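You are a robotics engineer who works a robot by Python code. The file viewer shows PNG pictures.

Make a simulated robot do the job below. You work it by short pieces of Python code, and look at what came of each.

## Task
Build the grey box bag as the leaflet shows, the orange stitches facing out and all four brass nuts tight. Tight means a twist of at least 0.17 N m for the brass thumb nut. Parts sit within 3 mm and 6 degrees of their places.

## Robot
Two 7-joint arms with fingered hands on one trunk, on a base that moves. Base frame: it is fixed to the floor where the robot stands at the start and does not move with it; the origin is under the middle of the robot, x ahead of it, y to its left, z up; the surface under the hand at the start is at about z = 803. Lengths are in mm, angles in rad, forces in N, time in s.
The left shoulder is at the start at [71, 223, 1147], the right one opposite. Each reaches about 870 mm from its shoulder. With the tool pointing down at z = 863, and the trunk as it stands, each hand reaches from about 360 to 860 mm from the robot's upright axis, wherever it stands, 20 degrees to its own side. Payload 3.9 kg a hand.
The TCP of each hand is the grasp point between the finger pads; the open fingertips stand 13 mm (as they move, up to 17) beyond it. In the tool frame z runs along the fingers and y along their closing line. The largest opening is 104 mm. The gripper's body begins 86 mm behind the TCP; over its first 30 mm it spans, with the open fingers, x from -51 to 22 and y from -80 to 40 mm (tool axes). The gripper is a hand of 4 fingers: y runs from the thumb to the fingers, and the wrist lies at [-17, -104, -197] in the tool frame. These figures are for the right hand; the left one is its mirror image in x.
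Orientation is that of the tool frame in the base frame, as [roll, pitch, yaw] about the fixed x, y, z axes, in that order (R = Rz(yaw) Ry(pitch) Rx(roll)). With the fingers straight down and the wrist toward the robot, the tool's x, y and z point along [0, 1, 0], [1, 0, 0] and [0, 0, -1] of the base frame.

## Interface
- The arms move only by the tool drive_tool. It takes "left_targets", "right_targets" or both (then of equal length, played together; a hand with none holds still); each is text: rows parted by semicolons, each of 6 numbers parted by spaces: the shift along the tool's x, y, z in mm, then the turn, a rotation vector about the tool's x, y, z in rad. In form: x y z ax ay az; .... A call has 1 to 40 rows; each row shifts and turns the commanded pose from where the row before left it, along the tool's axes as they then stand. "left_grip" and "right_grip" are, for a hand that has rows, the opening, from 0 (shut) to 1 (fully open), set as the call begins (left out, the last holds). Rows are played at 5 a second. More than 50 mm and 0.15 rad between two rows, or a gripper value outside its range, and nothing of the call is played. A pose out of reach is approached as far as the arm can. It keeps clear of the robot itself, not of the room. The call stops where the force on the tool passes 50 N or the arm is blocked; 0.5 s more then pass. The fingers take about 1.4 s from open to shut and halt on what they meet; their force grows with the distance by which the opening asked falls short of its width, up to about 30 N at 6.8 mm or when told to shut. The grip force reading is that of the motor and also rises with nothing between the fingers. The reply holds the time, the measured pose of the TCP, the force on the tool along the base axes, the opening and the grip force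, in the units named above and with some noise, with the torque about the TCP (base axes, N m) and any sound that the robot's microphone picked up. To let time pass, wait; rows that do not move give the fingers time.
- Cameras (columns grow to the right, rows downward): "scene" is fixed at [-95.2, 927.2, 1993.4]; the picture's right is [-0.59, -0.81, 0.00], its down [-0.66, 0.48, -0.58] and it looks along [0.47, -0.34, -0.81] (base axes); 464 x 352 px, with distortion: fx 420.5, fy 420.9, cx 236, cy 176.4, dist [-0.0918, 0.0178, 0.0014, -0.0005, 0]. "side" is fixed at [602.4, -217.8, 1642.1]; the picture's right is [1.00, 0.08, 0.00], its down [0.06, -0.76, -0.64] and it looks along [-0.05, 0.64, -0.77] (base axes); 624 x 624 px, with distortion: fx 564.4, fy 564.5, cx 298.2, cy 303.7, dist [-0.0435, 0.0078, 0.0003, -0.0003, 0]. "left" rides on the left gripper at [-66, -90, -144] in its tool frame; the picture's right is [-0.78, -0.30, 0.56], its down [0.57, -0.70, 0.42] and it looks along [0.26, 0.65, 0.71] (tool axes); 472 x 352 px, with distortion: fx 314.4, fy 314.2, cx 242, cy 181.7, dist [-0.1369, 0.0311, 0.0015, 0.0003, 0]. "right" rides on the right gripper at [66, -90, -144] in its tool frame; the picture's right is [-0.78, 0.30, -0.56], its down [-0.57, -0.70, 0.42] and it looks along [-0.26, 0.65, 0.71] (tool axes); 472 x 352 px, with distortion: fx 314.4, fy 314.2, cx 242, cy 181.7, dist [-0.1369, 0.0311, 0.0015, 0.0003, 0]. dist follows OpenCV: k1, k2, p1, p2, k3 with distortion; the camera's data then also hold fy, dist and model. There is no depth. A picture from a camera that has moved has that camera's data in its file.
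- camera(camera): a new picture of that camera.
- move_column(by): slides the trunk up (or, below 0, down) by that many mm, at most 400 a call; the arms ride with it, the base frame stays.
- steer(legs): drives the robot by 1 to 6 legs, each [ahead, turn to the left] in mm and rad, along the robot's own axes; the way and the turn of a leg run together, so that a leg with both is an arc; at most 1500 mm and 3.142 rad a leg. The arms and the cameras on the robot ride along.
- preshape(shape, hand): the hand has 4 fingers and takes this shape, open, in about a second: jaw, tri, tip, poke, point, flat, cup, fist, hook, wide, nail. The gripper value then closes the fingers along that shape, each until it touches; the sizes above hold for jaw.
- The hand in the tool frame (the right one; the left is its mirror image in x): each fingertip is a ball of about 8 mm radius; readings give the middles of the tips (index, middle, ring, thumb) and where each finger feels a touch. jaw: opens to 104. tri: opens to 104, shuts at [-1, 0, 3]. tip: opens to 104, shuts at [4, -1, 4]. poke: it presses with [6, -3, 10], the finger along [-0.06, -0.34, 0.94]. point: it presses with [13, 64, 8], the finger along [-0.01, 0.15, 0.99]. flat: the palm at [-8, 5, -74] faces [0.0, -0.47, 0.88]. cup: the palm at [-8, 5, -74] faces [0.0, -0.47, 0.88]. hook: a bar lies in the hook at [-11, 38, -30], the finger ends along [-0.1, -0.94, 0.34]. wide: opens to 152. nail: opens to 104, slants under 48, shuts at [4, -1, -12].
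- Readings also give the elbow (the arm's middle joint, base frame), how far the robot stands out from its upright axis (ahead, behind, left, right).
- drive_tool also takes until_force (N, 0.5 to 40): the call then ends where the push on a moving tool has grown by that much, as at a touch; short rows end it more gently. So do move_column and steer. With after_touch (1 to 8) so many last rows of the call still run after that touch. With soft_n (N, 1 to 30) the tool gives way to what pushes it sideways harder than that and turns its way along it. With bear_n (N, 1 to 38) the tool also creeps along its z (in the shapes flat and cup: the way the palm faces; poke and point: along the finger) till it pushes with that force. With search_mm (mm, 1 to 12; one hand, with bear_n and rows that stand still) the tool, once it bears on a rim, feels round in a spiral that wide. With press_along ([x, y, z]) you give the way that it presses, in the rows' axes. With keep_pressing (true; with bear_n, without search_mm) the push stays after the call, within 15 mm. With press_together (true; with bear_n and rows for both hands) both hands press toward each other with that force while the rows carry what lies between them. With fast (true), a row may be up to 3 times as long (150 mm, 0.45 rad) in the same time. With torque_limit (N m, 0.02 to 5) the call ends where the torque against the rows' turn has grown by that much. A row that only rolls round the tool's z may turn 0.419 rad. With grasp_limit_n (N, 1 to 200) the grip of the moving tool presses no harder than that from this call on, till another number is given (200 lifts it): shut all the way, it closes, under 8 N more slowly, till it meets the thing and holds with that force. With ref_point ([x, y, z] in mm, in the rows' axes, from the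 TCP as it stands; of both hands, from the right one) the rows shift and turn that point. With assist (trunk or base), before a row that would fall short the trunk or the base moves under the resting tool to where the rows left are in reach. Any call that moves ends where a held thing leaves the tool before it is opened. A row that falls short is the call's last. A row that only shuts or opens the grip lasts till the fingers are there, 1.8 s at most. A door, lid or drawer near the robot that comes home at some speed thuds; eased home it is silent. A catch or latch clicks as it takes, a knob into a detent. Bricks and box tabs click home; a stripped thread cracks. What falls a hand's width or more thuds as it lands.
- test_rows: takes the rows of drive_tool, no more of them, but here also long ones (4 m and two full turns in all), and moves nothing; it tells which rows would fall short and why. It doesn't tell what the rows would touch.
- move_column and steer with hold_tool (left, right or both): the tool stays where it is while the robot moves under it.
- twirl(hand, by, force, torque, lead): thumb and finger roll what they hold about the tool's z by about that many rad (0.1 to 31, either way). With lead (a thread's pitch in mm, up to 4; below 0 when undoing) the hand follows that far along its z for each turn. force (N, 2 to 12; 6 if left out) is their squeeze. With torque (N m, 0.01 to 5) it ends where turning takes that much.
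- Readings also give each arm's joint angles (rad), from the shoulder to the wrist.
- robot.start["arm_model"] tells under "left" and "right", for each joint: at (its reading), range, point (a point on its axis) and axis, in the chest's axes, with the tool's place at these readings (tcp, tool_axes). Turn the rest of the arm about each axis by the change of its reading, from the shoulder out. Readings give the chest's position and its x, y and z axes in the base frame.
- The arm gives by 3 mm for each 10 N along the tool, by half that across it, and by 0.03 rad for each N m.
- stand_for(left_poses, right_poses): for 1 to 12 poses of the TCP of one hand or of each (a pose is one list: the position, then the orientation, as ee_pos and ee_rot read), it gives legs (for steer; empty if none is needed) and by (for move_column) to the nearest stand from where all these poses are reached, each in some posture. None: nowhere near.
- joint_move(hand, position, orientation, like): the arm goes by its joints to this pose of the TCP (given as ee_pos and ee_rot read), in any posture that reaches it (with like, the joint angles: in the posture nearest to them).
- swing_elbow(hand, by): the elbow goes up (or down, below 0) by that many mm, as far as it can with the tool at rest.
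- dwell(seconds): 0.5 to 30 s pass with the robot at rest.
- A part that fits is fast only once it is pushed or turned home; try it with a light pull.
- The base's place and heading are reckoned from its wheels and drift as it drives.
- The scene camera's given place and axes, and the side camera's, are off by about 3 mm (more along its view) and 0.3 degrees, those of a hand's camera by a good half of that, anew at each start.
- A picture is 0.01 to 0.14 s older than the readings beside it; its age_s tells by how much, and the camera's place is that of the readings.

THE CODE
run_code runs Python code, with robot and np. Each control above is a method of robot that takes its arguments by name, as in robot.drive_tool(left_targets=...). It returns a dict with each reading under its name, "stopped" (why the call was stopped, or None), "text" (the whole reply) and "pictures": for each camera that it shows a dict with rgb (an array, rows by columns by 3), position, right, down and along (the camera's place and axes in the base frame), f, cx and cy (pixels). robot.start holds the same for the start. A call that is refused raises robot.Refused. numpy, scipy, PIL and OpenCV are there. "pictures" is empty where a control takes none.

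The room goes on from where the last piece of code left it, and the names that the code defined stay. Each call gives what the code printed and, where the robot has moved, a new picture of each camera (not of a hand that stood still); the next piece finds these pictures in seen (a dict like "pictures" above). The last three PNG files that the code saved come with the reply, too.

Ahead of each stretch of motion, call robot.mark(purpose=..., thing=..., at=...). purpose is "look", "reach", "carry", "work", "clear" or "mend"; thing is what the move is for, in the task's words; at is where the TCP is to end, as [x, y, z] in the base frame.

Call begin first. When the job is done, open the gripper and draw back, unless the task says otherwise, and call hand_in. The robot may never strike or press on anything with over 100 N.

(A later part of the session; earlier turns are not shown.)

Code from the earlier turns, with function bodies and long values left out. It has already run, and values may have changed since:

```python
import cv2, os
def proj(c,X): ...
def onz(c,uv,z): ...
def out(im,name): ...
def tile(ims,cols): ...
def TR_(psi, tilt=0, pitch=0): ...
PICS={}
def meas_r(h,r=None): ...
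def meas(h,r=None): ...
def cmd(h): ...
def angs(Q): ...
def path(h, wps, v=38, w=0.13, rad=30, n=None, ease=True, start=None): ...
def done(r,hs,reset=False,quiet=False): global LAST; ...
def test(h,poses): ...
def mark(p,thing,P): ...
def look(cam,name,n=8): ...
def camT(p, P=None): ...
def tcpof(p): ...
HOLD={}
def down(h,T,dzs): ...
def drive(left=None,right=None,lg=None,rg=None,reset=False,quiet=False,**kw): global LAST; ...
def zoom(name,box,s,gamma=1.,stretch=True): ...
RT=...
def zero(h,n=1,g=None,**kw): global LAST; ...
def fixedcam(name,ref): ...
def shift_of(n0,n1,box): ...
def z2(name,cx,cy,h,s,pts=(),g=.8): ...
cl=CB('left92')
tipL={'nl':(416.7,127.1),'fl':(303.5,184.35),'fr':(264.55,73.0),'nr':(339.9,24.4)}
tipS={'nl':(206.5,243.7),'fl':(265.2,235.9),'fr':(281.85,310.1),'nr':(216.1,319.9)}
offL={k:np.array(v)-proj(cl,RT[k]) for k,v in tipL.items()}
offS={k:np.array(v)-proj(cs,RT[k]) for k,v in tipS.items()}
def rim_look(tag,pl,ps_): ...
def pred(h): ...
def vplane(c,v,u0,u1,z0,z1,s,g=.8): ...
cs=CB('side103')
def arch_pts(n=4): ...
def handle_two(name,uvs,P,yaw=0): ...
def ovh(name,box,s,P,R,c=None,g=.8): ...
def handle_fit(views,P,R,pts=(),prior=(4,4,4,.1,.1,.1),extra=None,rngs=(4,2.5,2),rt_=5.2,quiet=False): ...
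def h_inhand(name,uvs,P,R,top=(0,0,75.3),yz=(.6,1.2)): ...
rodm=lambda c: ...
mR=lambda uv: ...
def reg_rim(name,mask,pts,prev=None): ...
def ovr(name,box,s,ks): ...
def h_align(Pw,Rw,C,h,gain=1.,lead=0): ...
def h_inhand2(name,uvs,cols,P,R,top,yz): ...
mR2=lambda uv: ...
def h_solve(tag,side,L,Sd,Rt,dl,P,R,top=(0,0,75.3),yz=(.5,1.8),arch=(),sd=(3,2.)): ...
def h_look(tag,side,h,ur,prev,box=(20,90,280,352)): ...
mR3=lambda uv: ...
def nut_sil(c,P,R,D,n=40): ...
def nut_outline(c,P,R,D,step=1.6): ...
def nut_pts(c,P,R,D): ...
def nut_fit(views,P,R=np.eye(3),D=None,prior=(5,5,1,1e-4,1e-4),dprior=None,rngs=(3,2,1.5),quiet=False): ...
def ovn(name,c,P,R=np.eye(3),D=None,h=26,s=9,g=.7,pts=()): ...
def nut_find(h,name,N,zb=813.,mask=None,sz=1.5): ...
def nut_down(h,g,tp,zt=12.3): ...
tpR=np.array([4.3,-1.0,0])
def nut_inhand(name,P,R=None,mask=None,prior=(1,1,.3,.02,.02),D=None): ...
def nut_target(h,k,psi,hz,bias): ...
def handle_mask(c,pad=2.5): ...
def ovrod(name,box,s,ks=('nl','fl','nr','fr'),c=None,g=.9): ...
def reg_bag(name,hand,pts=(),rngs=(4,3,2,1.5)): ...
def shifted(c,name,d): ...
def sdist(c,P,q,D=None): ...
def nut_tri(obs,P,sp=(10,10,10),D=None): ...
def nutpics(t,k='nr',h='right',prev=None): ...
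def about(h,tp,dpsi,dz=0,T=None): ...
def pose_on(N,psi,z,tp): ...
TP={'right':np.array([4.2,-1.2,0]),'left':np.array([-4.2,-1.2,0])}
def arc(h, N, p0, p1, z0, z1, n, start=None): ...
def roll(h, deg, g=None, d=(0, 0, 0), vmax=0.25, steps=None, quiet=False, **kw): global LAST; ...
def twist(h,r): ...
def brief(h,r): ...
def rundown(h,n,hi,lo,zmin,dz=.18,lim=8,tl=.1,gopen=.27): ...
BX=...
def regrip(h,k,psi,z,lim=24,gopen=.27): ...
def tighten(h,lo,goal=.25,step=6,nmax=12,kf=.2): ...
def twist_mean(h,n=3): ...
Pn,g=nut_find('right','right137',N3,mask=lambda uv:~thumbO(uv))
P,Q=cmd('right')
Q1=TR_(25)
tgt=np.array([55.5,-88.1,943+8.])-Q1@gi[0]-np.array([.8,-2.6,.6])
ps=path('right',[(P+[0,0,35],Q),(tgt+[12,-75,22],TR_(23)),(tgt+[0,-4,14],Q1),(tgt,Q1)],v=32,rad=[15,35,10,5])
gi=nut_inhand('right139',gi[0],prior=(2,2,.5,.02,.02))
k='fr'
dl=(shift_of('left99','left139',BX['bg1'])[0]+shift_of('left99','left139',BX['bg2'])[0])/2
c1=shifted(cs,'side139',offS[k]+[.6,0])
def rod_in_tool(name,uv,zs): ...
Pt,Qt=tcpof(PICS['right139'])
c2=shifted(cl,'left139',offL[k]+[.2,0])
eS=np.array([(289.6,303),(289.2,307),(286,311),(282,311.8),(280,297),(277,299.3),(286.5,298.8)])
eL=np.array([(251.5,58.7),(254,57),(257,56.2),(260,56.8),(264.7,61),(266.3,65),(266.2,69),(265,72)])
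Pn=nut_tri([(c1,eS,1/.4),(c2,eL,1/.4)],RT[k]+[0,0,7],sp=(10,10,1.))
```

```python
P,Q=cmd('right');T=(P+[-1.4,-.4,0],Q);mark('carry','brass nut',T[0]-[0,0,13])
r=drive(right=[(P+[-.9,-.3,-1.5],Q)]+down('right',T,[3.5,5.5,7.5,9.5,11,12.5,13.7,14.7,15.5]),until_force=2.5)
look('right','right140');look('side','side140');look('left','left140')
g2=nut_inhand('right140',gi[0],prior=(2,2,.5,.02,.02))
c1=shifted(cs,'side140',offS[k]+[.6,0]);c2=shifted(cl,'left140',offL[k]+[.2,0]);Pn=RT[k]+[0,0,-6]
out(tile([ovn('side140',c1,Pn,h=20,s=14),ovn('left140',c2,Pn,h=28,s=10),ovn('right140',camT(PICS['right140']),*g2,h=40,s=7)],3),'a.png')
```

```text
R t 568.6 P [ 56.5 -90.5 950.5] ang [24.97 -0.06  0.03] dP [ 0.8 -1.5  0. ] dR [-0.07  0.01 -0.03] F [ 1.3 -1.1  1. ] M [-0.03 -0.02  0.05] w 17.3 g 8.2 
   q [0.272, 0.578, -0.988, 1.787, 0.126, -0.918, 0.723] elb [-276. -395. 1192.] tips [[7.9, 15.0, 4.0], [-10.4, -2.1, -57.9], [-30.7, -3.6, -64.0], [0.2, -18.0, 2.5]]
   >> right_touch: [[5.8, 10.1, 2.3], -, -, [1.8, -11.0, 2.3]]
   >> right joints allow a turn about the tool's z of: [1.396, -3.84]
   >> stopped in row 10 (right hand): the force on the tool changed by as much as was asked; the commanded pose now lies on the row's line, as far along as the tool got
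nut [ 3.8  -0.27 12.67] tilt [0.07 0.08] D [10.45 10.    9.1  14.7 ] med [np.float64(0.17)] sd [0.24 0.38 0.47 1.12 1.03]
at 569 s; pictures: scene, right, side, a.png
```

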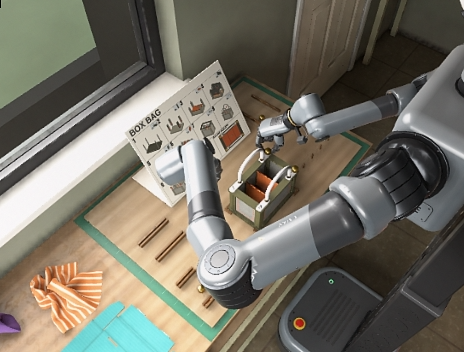

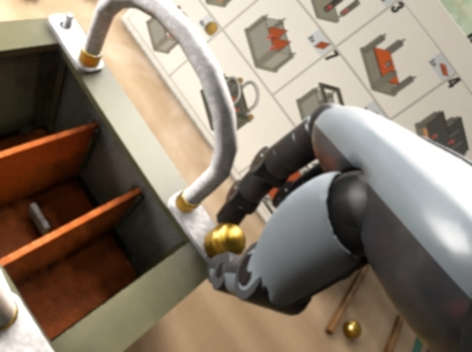

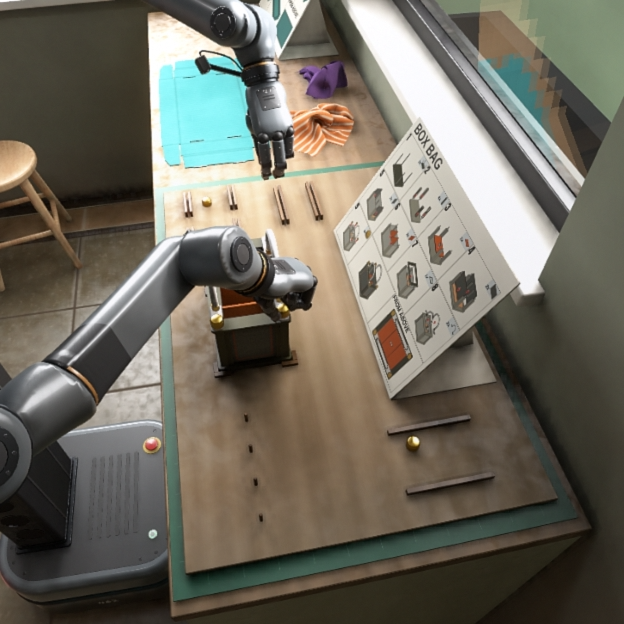

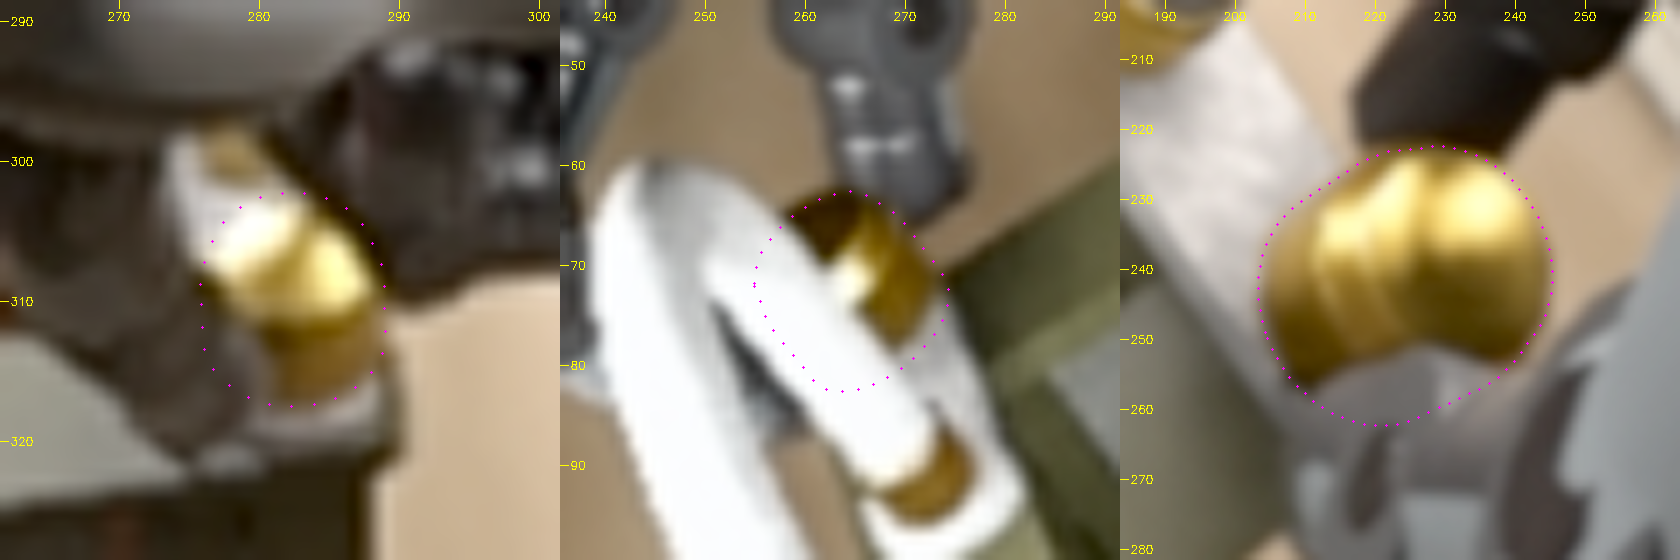

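```python
mark('work','brass nut',cmd('right')[0]-[0,0,3.5])
print(rundown('right',7,32,-50,947.5,dz=.2))
look('right','right141');look('side','side141');look('left','left141')
c1=shifted(cs,'side141',offS[k]+[.6,0]);c2=shifted(cl,'left141',offL[k]+[.2,0]);Pn=RT[k]+[0,0,-6]
out(tile([ovn('side141',c1,Pn,h=20,s=14),ovn('left141',c2,Pn,h=28,s=10),z2('right141',220,240,56,5)],3),'a.png')
```

```text
570.6 axis [ 52.5 -85.9 949.1] ang [-50.   -0.1  -0.3] F [ 0.6 -0.5  0.5] Mz 0.03 twist 0.03 w 17.7 g 8.3 tips [7.9, 15.0, 4.0] [0.6, -15.9, 1.2] [[6.1, 11.4, 3.0], None, None, [2.0, -10.6, 0.3]]  []
576.0 axis [ 53.  -88.4 948.7] ang [-50.    0.    0.1] F [0.5 1.1 0. ] Mz 0.02 twist 0.02 w 19.5 g 6.2 tips [8.4, 14.3, 4.1] [0.4, -19.6, 1.6] [[7.1, 9.1, 3.6], None, None, [0.7, -12.1, 2.5]]  []
581.3 axis [ 53.9 -87.7 948.1] ang [-50.3   0.1   0.1] F [ 3.  -1.2 -0.1] Mz 0.03 twist 0.04 w 17.6 g 8.2 tips [7.8, 14.2, 3.6] [-1.5, -17.0, 1.7] [[7.1, 9.1, 4.6], None, None, [1.3, -11.3, 0.3]]  []
586.6 axis [ 54.9 -87.2 947.8] ang [-50.1   0.2  -0.1] F [3.3 1.3 0. ] Mz 0.01 twist 0.02 w 15.4 g 8.6 tips [7.6, 13.7, 3.8] [-1.4, -17.3, 2.3] [[5.8, 9.1, 3.8], None, None, [1.4, -11.4, 0.3]]  []
591.9 axis [ 54.2 -85.9 949.7] ang [-50.3   0.1  -0.4] F [3.  0.9 2.3] Mz 0.05 twist 0.06 w 14.8 g 7.6 tips [8.0, 13.6, 4.9] [-0.8, -17.5, 2.2] [[5.7, 10.1, 4.3], None, None, [2.2, -11.0, 2.6]]  []
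597.7 axis [ 53.4 -87.7 947.5] ang [-50.2  -0.2  -0.3] F [2.  0.6 0. ] Mz 0.03 twist 0.04 w 16.7 g 7.5 tips [8.2, 15.5, 4.9] [-0.4, -16.1, 2.8] [[7.2, 10.6, 4.7], None, None, [1.5, -9.7, 1.8]]  []
603.1 axis [ 54.2 -87.8 948.7] ang [-50.3   0.3   0.1] F [ 1.   1.2 -1.5] Mz 0.03 twist 0.03 w 16.0 g 7.9 tips [8.4, 14.3, 4.7] [0.0, -17.5, 2.1] [[6.2, 8.7, 4.2], None, None, [1.1, -10.5, 1.5]]  []
more
at 603 s; pictures: scene, right, side, a.png
```

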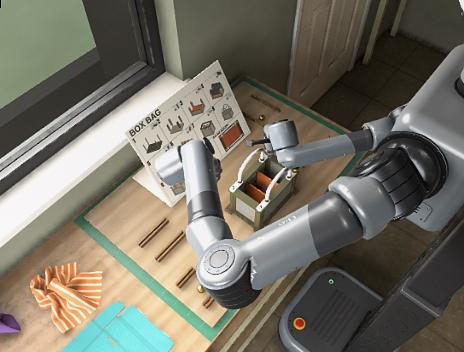

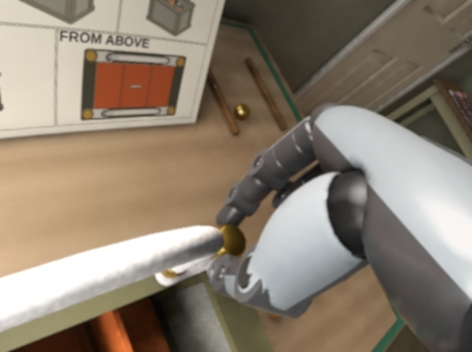

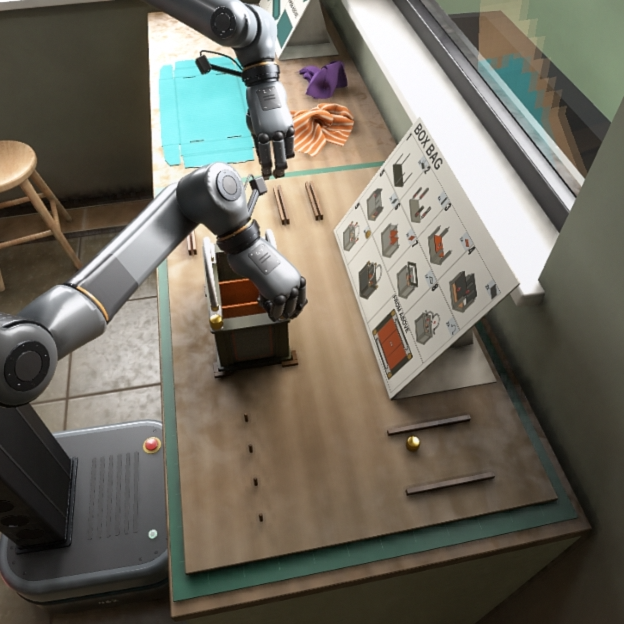

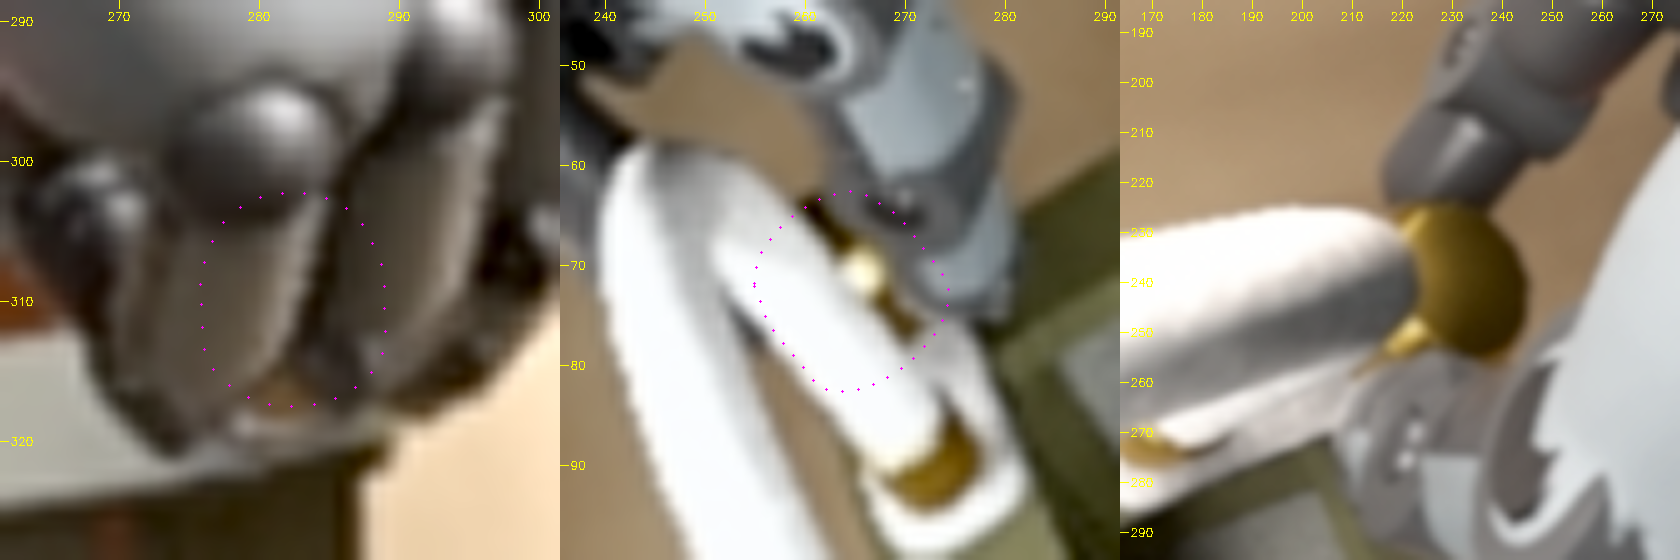

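```python
def rundown(h,n,hi,lo,zmin,dz=.18,lim=8,tl=.1,gopen=.27):
    Fm=np.zeros(3)
    for i in range(n):
        psi=angs(cmd(h)[1])[0];psi=lo+((psi-lo+180)%360-180)
        if psi<hi-20:
            d=np.clip(.12*Fm,-.4,.4)@meas_r(h)[1];d[2]=0
            r=roll(h,-(hi-psi),g=gopen,d=d,vmax=.3,quiet=True);psi=hi
            if r['stopped']:brief(h,r);return 'back stop'
            zz=meas(h,r)[0][2]
        else:zz=meas(h)[0][2]
        r=roll(h,psi-lo,g=0,d=(0,0,dz if zz>zmin else 0),grasp_limit_n=lim,torque_limit=tl)
        Fm=np.array(r[h+'_contact_force'])*[1,1,0]*.7
        if r['stopped'] or twist(h,r)>.085:return 'torque'
        if np.linalg.norm(r[h+'_contact_force'])>6:return 'force'
    return 'more'
print(rundown('right',19,32,-50,947.5,dz=.2))
look('right','right142');look('side','side142');look('left','left142')
c1=shifted(cs,'side142',offS[k]+[.6,0]);c2=shifted(cl,'left142',offL[k]+[.2,0]);Pn=RT[k]+[0,0,-9.8]
out(tile([ovn('side142',c1,Pn,h=20,s=14),ovn('left142',c2,Pn,h=28,s=10),z2('right142',220,240,56,5)],3),'a.png')
```

```text
608.2 axis [ 53.2 -86.6 948.6] ang [-50.3   0.1  -0. ] F [ 4.7 -0.2 -0.8] Mz -0.01 twist 0.01 w 16.8 g 7.9 tips [8.6, 15.0, 4.1] [-0.8, -17.0, 2.7] [[7.4, 10.0, 2.7], None, None, [0.0, -11.1, 0.7]]  []
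614.0 axis [ 54.3 -87.3 948.1] ang [-50.1  -0.1  -0.3] F [3.1 0.7 0.4] Mz 0.01 twist 0.02 w 15.6 g 8.2 tips [8.1, 14.3, 3.7] [-0.1, -16.9, 3.1] [[6.0, 9.1, 3.6], None, None, [1.8, -10.4, 1.2]]  []
619.4 axis [ 56.1 -86.7 948.6] ang [-50.2   0.1  -0. ] F [ 3.4 -0.1  0. ] Mz 0.04 twist 0.05 w 16.8 g 8.0 tips [8.4, 14.9, 3.9] [-0.7, -17.9, 1.9] [[6.5, 9.1, 3.5], None, None, [-1.1, -12.3, 1.8]]  []
624.9 axis [ 54.4 -87.1 946. ] ang [-50.1   0.   -0.2] F [ 0.5 -0.5 -0.2] Mz 0.03 twist 0.03 w 14.7 g 8.6 tips [8.1, 12.6, 4.3] [-1.2, -17.8, 1.6] [[6.7, 8.2, 4.1], None, None, [0.8, -11.9, 1.2]]  []
630.3 axis [ 53.8 -88.7 948.3] ang [-50.    0.2   0. ] F [ 2.4 -0.7 -0.3] Mz 0.02 twist 0.03 w 16.3 g 7.5 tips [7.5, 14.2, 4.3] [-1.6, -17.9, 2.5] [[6.5, 9.0, 3.7], None, None, [1.6, -11.8, 2.0]]  []
635.9 axis [ 56.3 -88.1 947.3] ang [-50.3  -0.1  -0.1] F [ 2.9 -0.5  0.2] Mz 0.03 twist 0.04 w 15.7 g 6.8 tips [7.8, 13.1, 4.0] [-0.5, -19.3, 2.2] [[6.9, 7.8, 3.1], None, None, [-0.2, -12.6, 1.5]]  []
641.3 axis [ 53.9 -88.6 947.1] ang [-50.4   0.1  -0.4] F [ 1.4 -2.3  0.2] Mz 0.02 twist 0.03 w 14.3 g 7.9 tips [8.5, 13.2, 4.7] [-1.5, -18.6, 3.3] [[6.6, 8.7, 4.2], None, None, [0.8, -12.1, 1.3]]  []
647.3 axis [ 54.4 -88.4 947.2] ang [-50.1   0.1  -0. ] F [-0.1 -1.2  0.1] Mz 0.00 twist 0.00 w 15.8 g 7.9 tips [8.1, 13.4, 4.0] [-1.6, -17.7, 3.2] [[7.0, 7.9, 2.5], None, None, [0.2, -12.1, 1.5]]  []
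653.4 axis [ 54.7 -88.7 947.5] ang [-50.3  -0.1  -0. ] F [ 0.6 -2.4 -0.4] Mz 0.03 twist 0.04 w 15.6 g 7.5 tips [7.7, 13.6, 3.7] [-1.2, -17.7, 3.9] [[6.6, 8.9, 3.4], None, None, [1.3, -11.9, 1.1]]  []
658.8 axis [ 54.1 -87.7 947.3] ang [-50.   -0.1   0. ] F [-1.6  0.1 -0.6] Mz 0.04 twist 0.03 w 18.1 g 3.5 tips [8.4, 14.3, 2.9] [-2.3, -17.7, 2.3] [[6.8, 9.2, 1.4], None, None, [0.3, -10.8, 2.2]]  []
663.9 axis [ 54.4 -88.5 946.7] ang [-50.3  -0.2  -0.1] F [ 1.9 -1.8  0.7] Mz -0.01 twist 0.00 w 16.0 g 8.1 tips [8.5, 14.2, 4.2] [-0.7, -17.9, 2.0] [[5.8, 9.4, 3.1], None, None, [0.3, -12.0, 2.2]]  []
669.1 axis [ 54.5 -88.5 946.8] ang [-50.    0.2   0.1] F [-0.7 -0.4 -1. ] Mz -0.06 twist -0.06 w 19.3 g 4.3 tips [8.0, 14.1, 3.2] [-1.9, -18.9, 2.7] [[7.9, 9.6, 2.0], None, None, [1.6, -12.3, 2.0]]  []
675.2 axis [ 54.3 -88.7 946.9] ang [-50.1  -0.1  -0.1] F [-0.1  0.9  0.1] Mz 0.04 twist 0.04 w 17.6 g 8.3 tips [8.2, 14.1, 3.6] [-0.2, -16.4, 1.6] [[6.7, 8.9, 2.5], None, None, [1.1, -10.8, 1.6]]  []
681.2 axis [ 53.6 -88.2 946.7] ang [-50.    0.1  -0.1] F [-0.  -0.9  0.1] Mz 0.05 twist 0.05 w 17.6 g 8.3 tips [7.7, 14.0, 3.6] [-1.7, -17.5, 2.0] [[5.9, 9.3, 4.1], None, None, [0.6, -10.6, 0.5]]  []
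686.7 axis [ 52.8 -91.5 945.7] ang [-50.1  -0.2  -0.4] F [-4.6 -4.6  0.2] Mz 0.05 twist 0.04 w 16.1 g 8.2 tips [7.7, 13.3, 3.8] [-3.4, -14.3, 2.1] [[9.8, 6.5, 2.6], None, None, [2.1, -10.1, 0.8]]  []
force
at 687 s; pictures: scene, right, side, a.png
```

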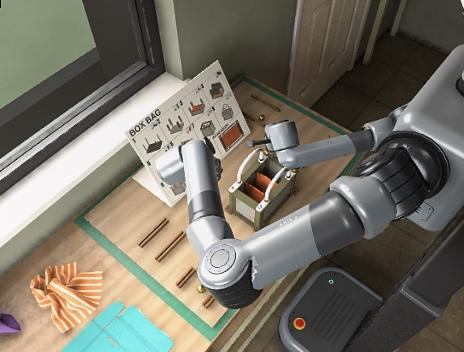

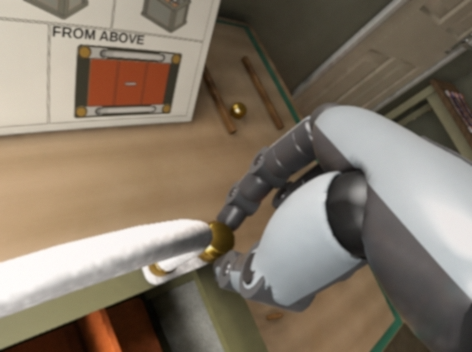

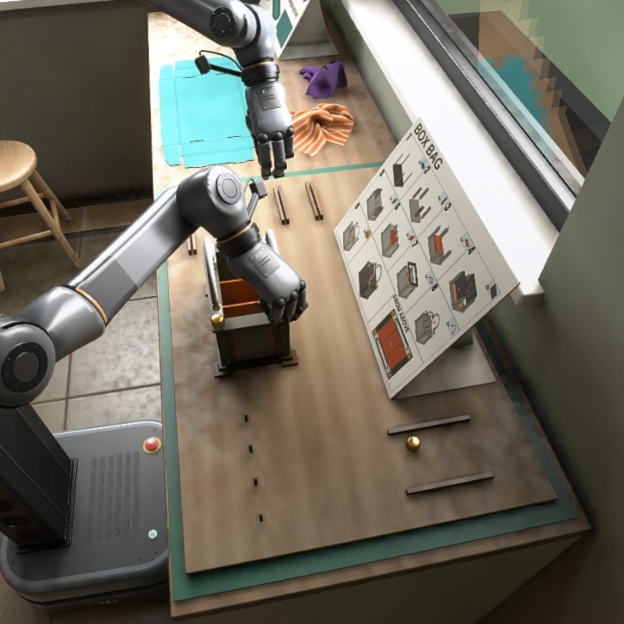

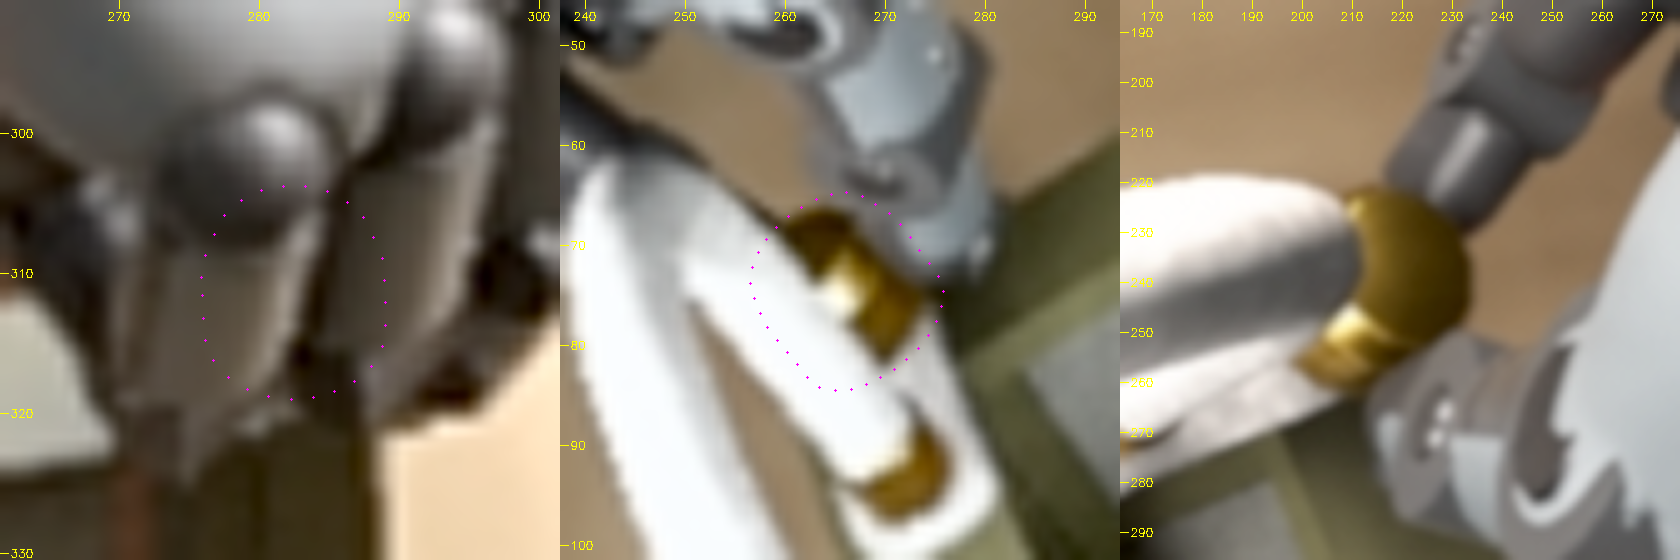

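```python
P,Q=cmd('right');print('cmd axis',P+Q@TP['right'])
r=roll('right',-72,g=.28,vmax=.3)
look('right','right143');look('side','side143');look('left','left143')
g=nut_inhand('right143',(4,-1,12.4),prior=(3,3,.7,.01,.01),mask=lambda uv:uv[:,1]<255)
c1=shifted(cs,'side143',offS[k]+[.6,0]);c2=shifted(cl,'left143',offL[k]+[.2,0]);Pn=RT[k]+[0,0,-9.8]
out(tile([ovn('side143',c1,Pn,h=20,s=14),ovn('left143',c2,Pn,h=28,s=10),ovn('right143',camT(PICS['right143']),*g,h=56,s=5)],3),'a.png')
out(tile([zoom('left137',(230,0,472,260),4,.8),zoom('left143',(230,0,472,260),4,.8)],2),'b.png')
```

```text
cmd axis [ 54.29 -86.44 948.3 ]
689.9 axis [ 56.  -87.8 947.2] ang [22.2 -0.3 -0.2] F [-0.2 -0.4 -0.5] Mz 0.01 twist 0.01 w 29.9 g 0.1 tips [9.5, 20.6, 4.3] [0.3, -23.2, 3.3] None  []
nut [ 3.88 -1.09 12.47] tilt [0.   0.05] D [10.45 10.    9.1  14.7 ] med [np.float64(0.73)] sd [0.33 0.55 0.68 0.57 0.56]
at 690 s; pictures: scene, right, side, a.png, b.png
```

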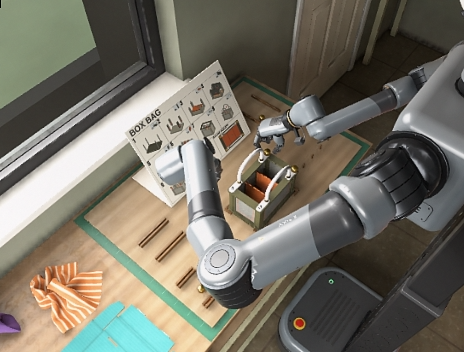

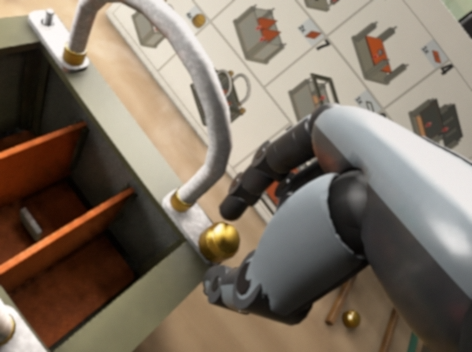

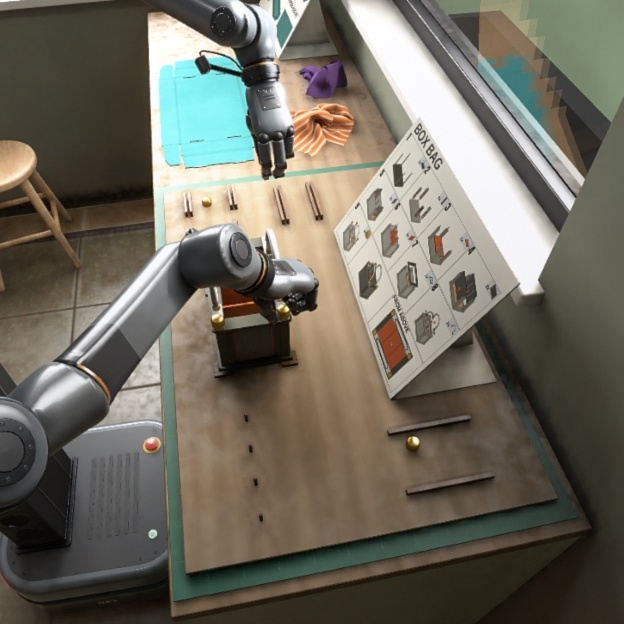

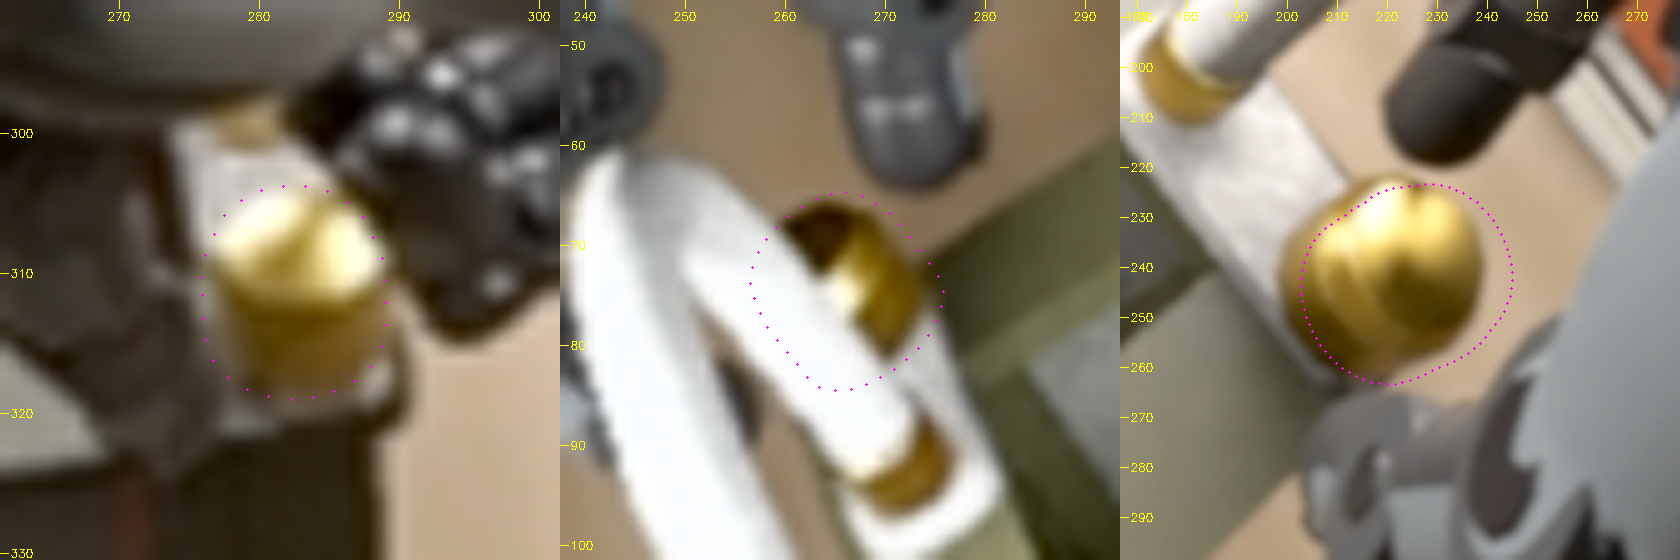

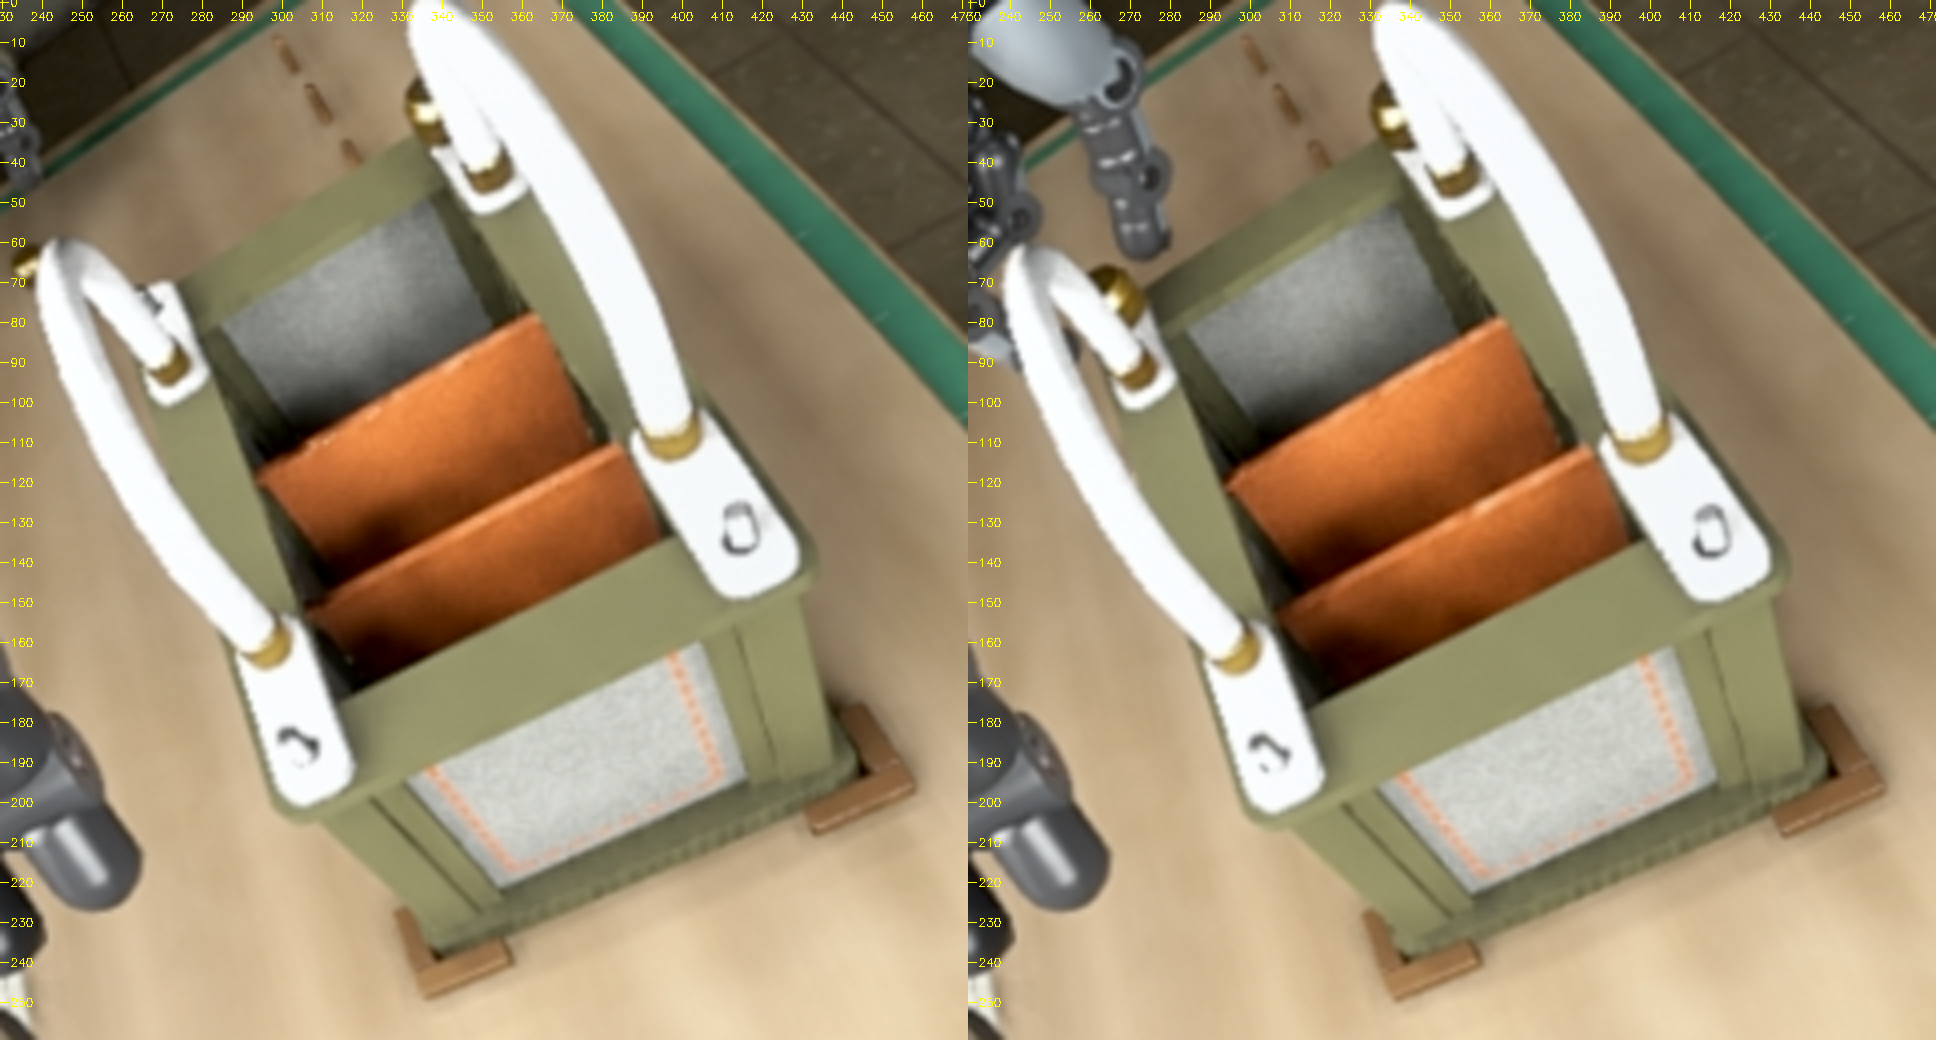

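```python
def nut_tool(name,h='right',P0=(4,-1,12.6),vmax=255):
    c=camT(PICS[name]);P0=np.array(P0,float);u=proj(c,P0-[0,0,7])
    f=PICS[name]['rgbf'].astype(float);br=((f[...,1]-f[...,2])/(f[...,1]+20)>.45);yy,xx=np.mgrid[:f.shape[0],:f.shape[1]];br&=np.hypot(xx-u[0],yy-u[1])<30
    br=cv2.morphologyEx(br.astype(np.uint8),cv2.MORPH_CLOSE,np.ones((15,15),np.uint8))>0
    u=np.array([(xx[br].min()+xx[br].max())/2,(yy[br].min()+yy[br].max())/2]);P=onz(c,u,P0[2]-7.3)+[0,0,7.3]
    return nut_fit([(c,lambda uv:uv[:,1]<vmax,1)],P,np.diag([1.,-1,-1]),prior=(3,3,.5,1e-3,1e-3),rngs=(4,3,2,1.5))[:2]
g=nut_tool('right143');out(ovn('right143',camT(PICS['right143']),*g,h=56,s=5),'a.png')
d=g[0]-[4.4,-1,12.6];d[2]=.4;print(d)
assert np.hypot(d[0],d[1])<4.5
P,Q=cmd('right');mark('work','brass nut',P+Q@d)
r=drive(right=[(P+Q@d,Q)],quiet=True);brief('right',r)
r=robot.drive_tool(right_targets='0 0 0 0 0 0',right_grip=0.,grasp_limit_n=28);done(r,['right'],quiet=True);brief('right',r)
print(tighten('right',-48,goal=.255,step=7,nmax=10))
```

```text
nut [ 6.96 -1.96 12.77] tilt [-0.  0.] D [10.45 10.    9.1  14.7 ] med [np.float64(0.44)] sd [0.21 0.35 0.47 0.06 0.06]
[ 2.56 -0.96  0.4 ]
691.0 axis [ 52.8 -86.2 945.7] ang [21.8 -0.2 -0.1] F [-0.   0.3  0. ] Mz 0.02 twist 0.02 w 29.9 g 0.0 tips [9.5, 20.6, 4.3] [0.3, -23.2, 3.3] None  []
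692.5 axis [ 53.5 -86.2 945.3] ang [21.8 -0.1 -0.1] F [0.  1.6 0.4] Mz -0.02 twist -0.02 w 14.4 g 27.6 tips [7.9, 14.3, 4.0] [-3.0, -14.3, 2.8] [[6.2, 10.1, 2.7], None, None, [-0.1, -10.1, 1.3]]  []
693.1 axis [ 53.3 -86.3 945.4] ang [14.9  0.  -0.2] F [-0.3  2.8 -0.4] Mz 0.05 twist 0.06 w 13.6 g 28.1 tips [7.9, 14.3, 4.0] [-4.8, -14.3, 1.3] [[4.8, 11.4, 2.8], None, None, [-1.4, -10.2, 2.0]]  []
693.8 axis [ 54.7 -86.1 946.2] ang [ 7.9  0.1 -0.1] F [-1.1  1.3 -0.4] Mz 0.09 twist 0.09 w 13.3 g 27.8 tips [7.9, 14.3, 4.0] [-4.8, -14.3, 1.3] [[5.1, 10.9, 3.0], None, None, [-2.3, -10.0, 2.6]]  []
694.5 axis [ 52.5 -82.3 945.2] ang [ 1.   0.  -0.3] F [0.  5.3 0. ] Mz 0.12 twist 0.13 w 13.8 g 27.7 tips [8.3, 13.2, 3.2] [-1.8, -14.3, 2.0] [[4.4, 9.2, 2.4], None, None, [-0.9, -9.8, 0.1]]  []
695.1 axis [ 52.1 -80.2 945.5] ang [-6.3 -0.2 -0.1] F [ 0.9  6.8 -0.1] Mz -0.03 twist -0.02 w 12.9 g 28.1 tips [8.0, 9.2, 2.6] [6.3, -8.4, 0.6] [[3.8, 8.7, 9.5], None, None, [1.9, -5.9, 2.4]]  []
695.8 axis [ 52.8 -77.6 944.1] ang [-13.1   0.1  -0.6] F [0.7 5.2 0.1] Mz 0.02 twist 0.02 w 9.7 g 28.4 tips [7.2, 8.9, 3.3] [3.3, -6.6, 1.1] [[2.8, 8.9, 10.1], None, None, [2.0, -4.9, 4.0]]  []
696.5 axis [ 52.8 -77.4 945.2] ang [-20.2   0.2  -0.1] F [1.2 6.2 0.6] Mz 0.06 twist 0.06 w 9.5 g 28.0 tips [7.2, 8.9, 3.3] [0.4, -7.8, 1.7] [[3.5, 8.9, 11.1], None, None, [2.0, -6.6, 4.9]]  []
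697.1 axis [ 53.3 -76.2 944.1] ang [-27.1   0.   -0.3] F [2.8 7.2 0.3] Mz 0.05 twist 0.06 w 8.9 g 28.2 tips [7.2, 8.9, 3.3] [-1.7, -8.3, 0.4] [[3.5, 9.3, 11.3], None, None, [0.3, -6.6, 6.5]]  []
697.7 axis [ 53.6 -75.7 945. ] ang [-33.9  -0.1  -0.3] F [2.9 6.7 0.4] Mz 0.10 twist 0.10 w 8.4 g 28.4 tips [6.8, 7.9, 2.1] [-3.3, -8.2, 1.1] [[3.3, 9.1, 10.9], None, None, [-0.2, -8.0, 6.7]]  []
698.4 axis [ 54.6 -73.3 946.2] ang [-41.    0.3  -0.5] F [3.8 5.9 0. ] Mz 0.13 twist 0.13 w 8.0 g 27.9 tips [6.8, 7.9, 2.1] [-4.9, -7.8, 0.1] [[3.6, 7.9, 10.8], None, None, [-3.0, -8.1, 7.5]]  []
699.1 axis [ 55.7 -72.8 945.4] ang [-47.8   0.3  -0.4] F [ 3.9  5.4 -0.4] Mz 0.17 twist 0.17 w 7.4 g 27.7 tips [7.1, 7.2, 1.7] [-6.9, -7.5, -0.3] [[2.6, 6.7, 10.1], None, None, [-5.0, -9.4, 8.3]]  []
more
at 699 s; pictures: scene, right, side, a.png
```

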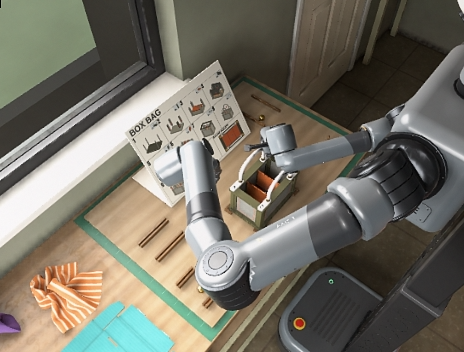

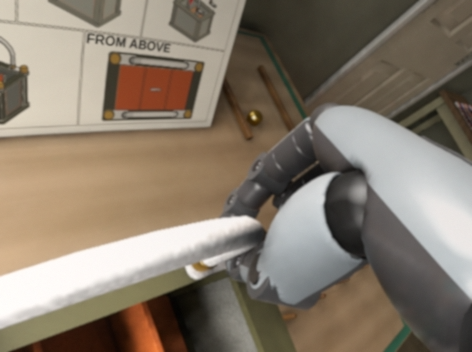

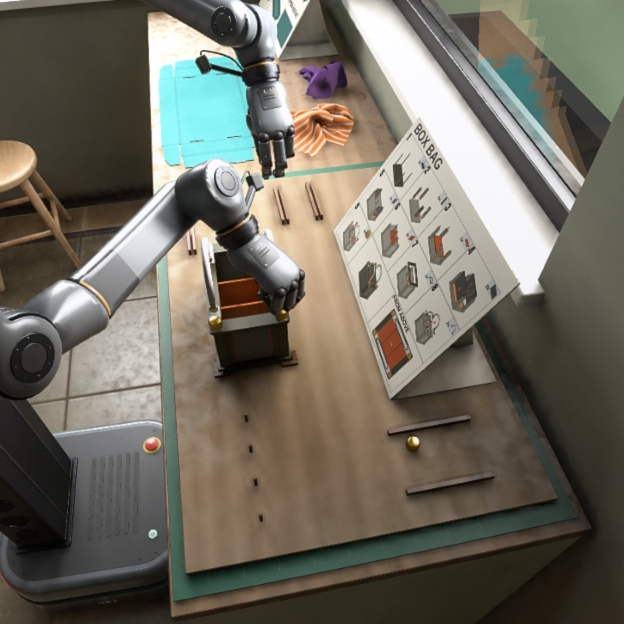

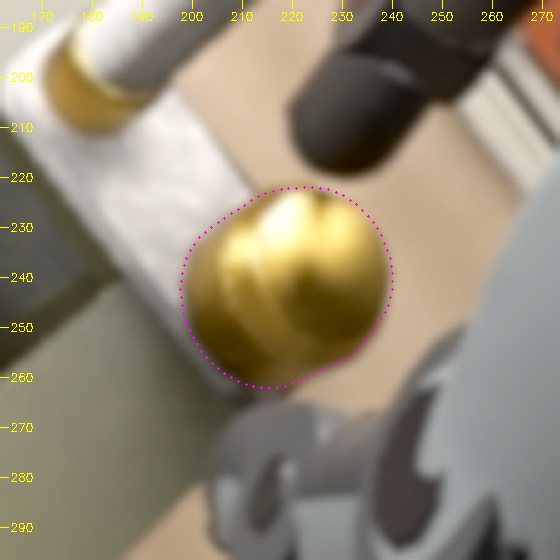

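```python
look('right','right144');look('side','side144');look('left','left144')
out(tile([zoom('left143',(210,0,472,260),3,.8),zoom('left144',(210,0,472,260),3,.8)],2),'b.png')
out(tile([z2('side144',275,305,40,8),z2('left144',265,70,40,8),z2('right144',225,240,64,5)],3),'a.png')
print(cmd('right')[0],meas('right')[0])
```

```text
[ 51.87 -79.2  947.9 ] [ 53.41 -76.46 945.4 ]
at 700 s; pictures: b.png, a.png
```

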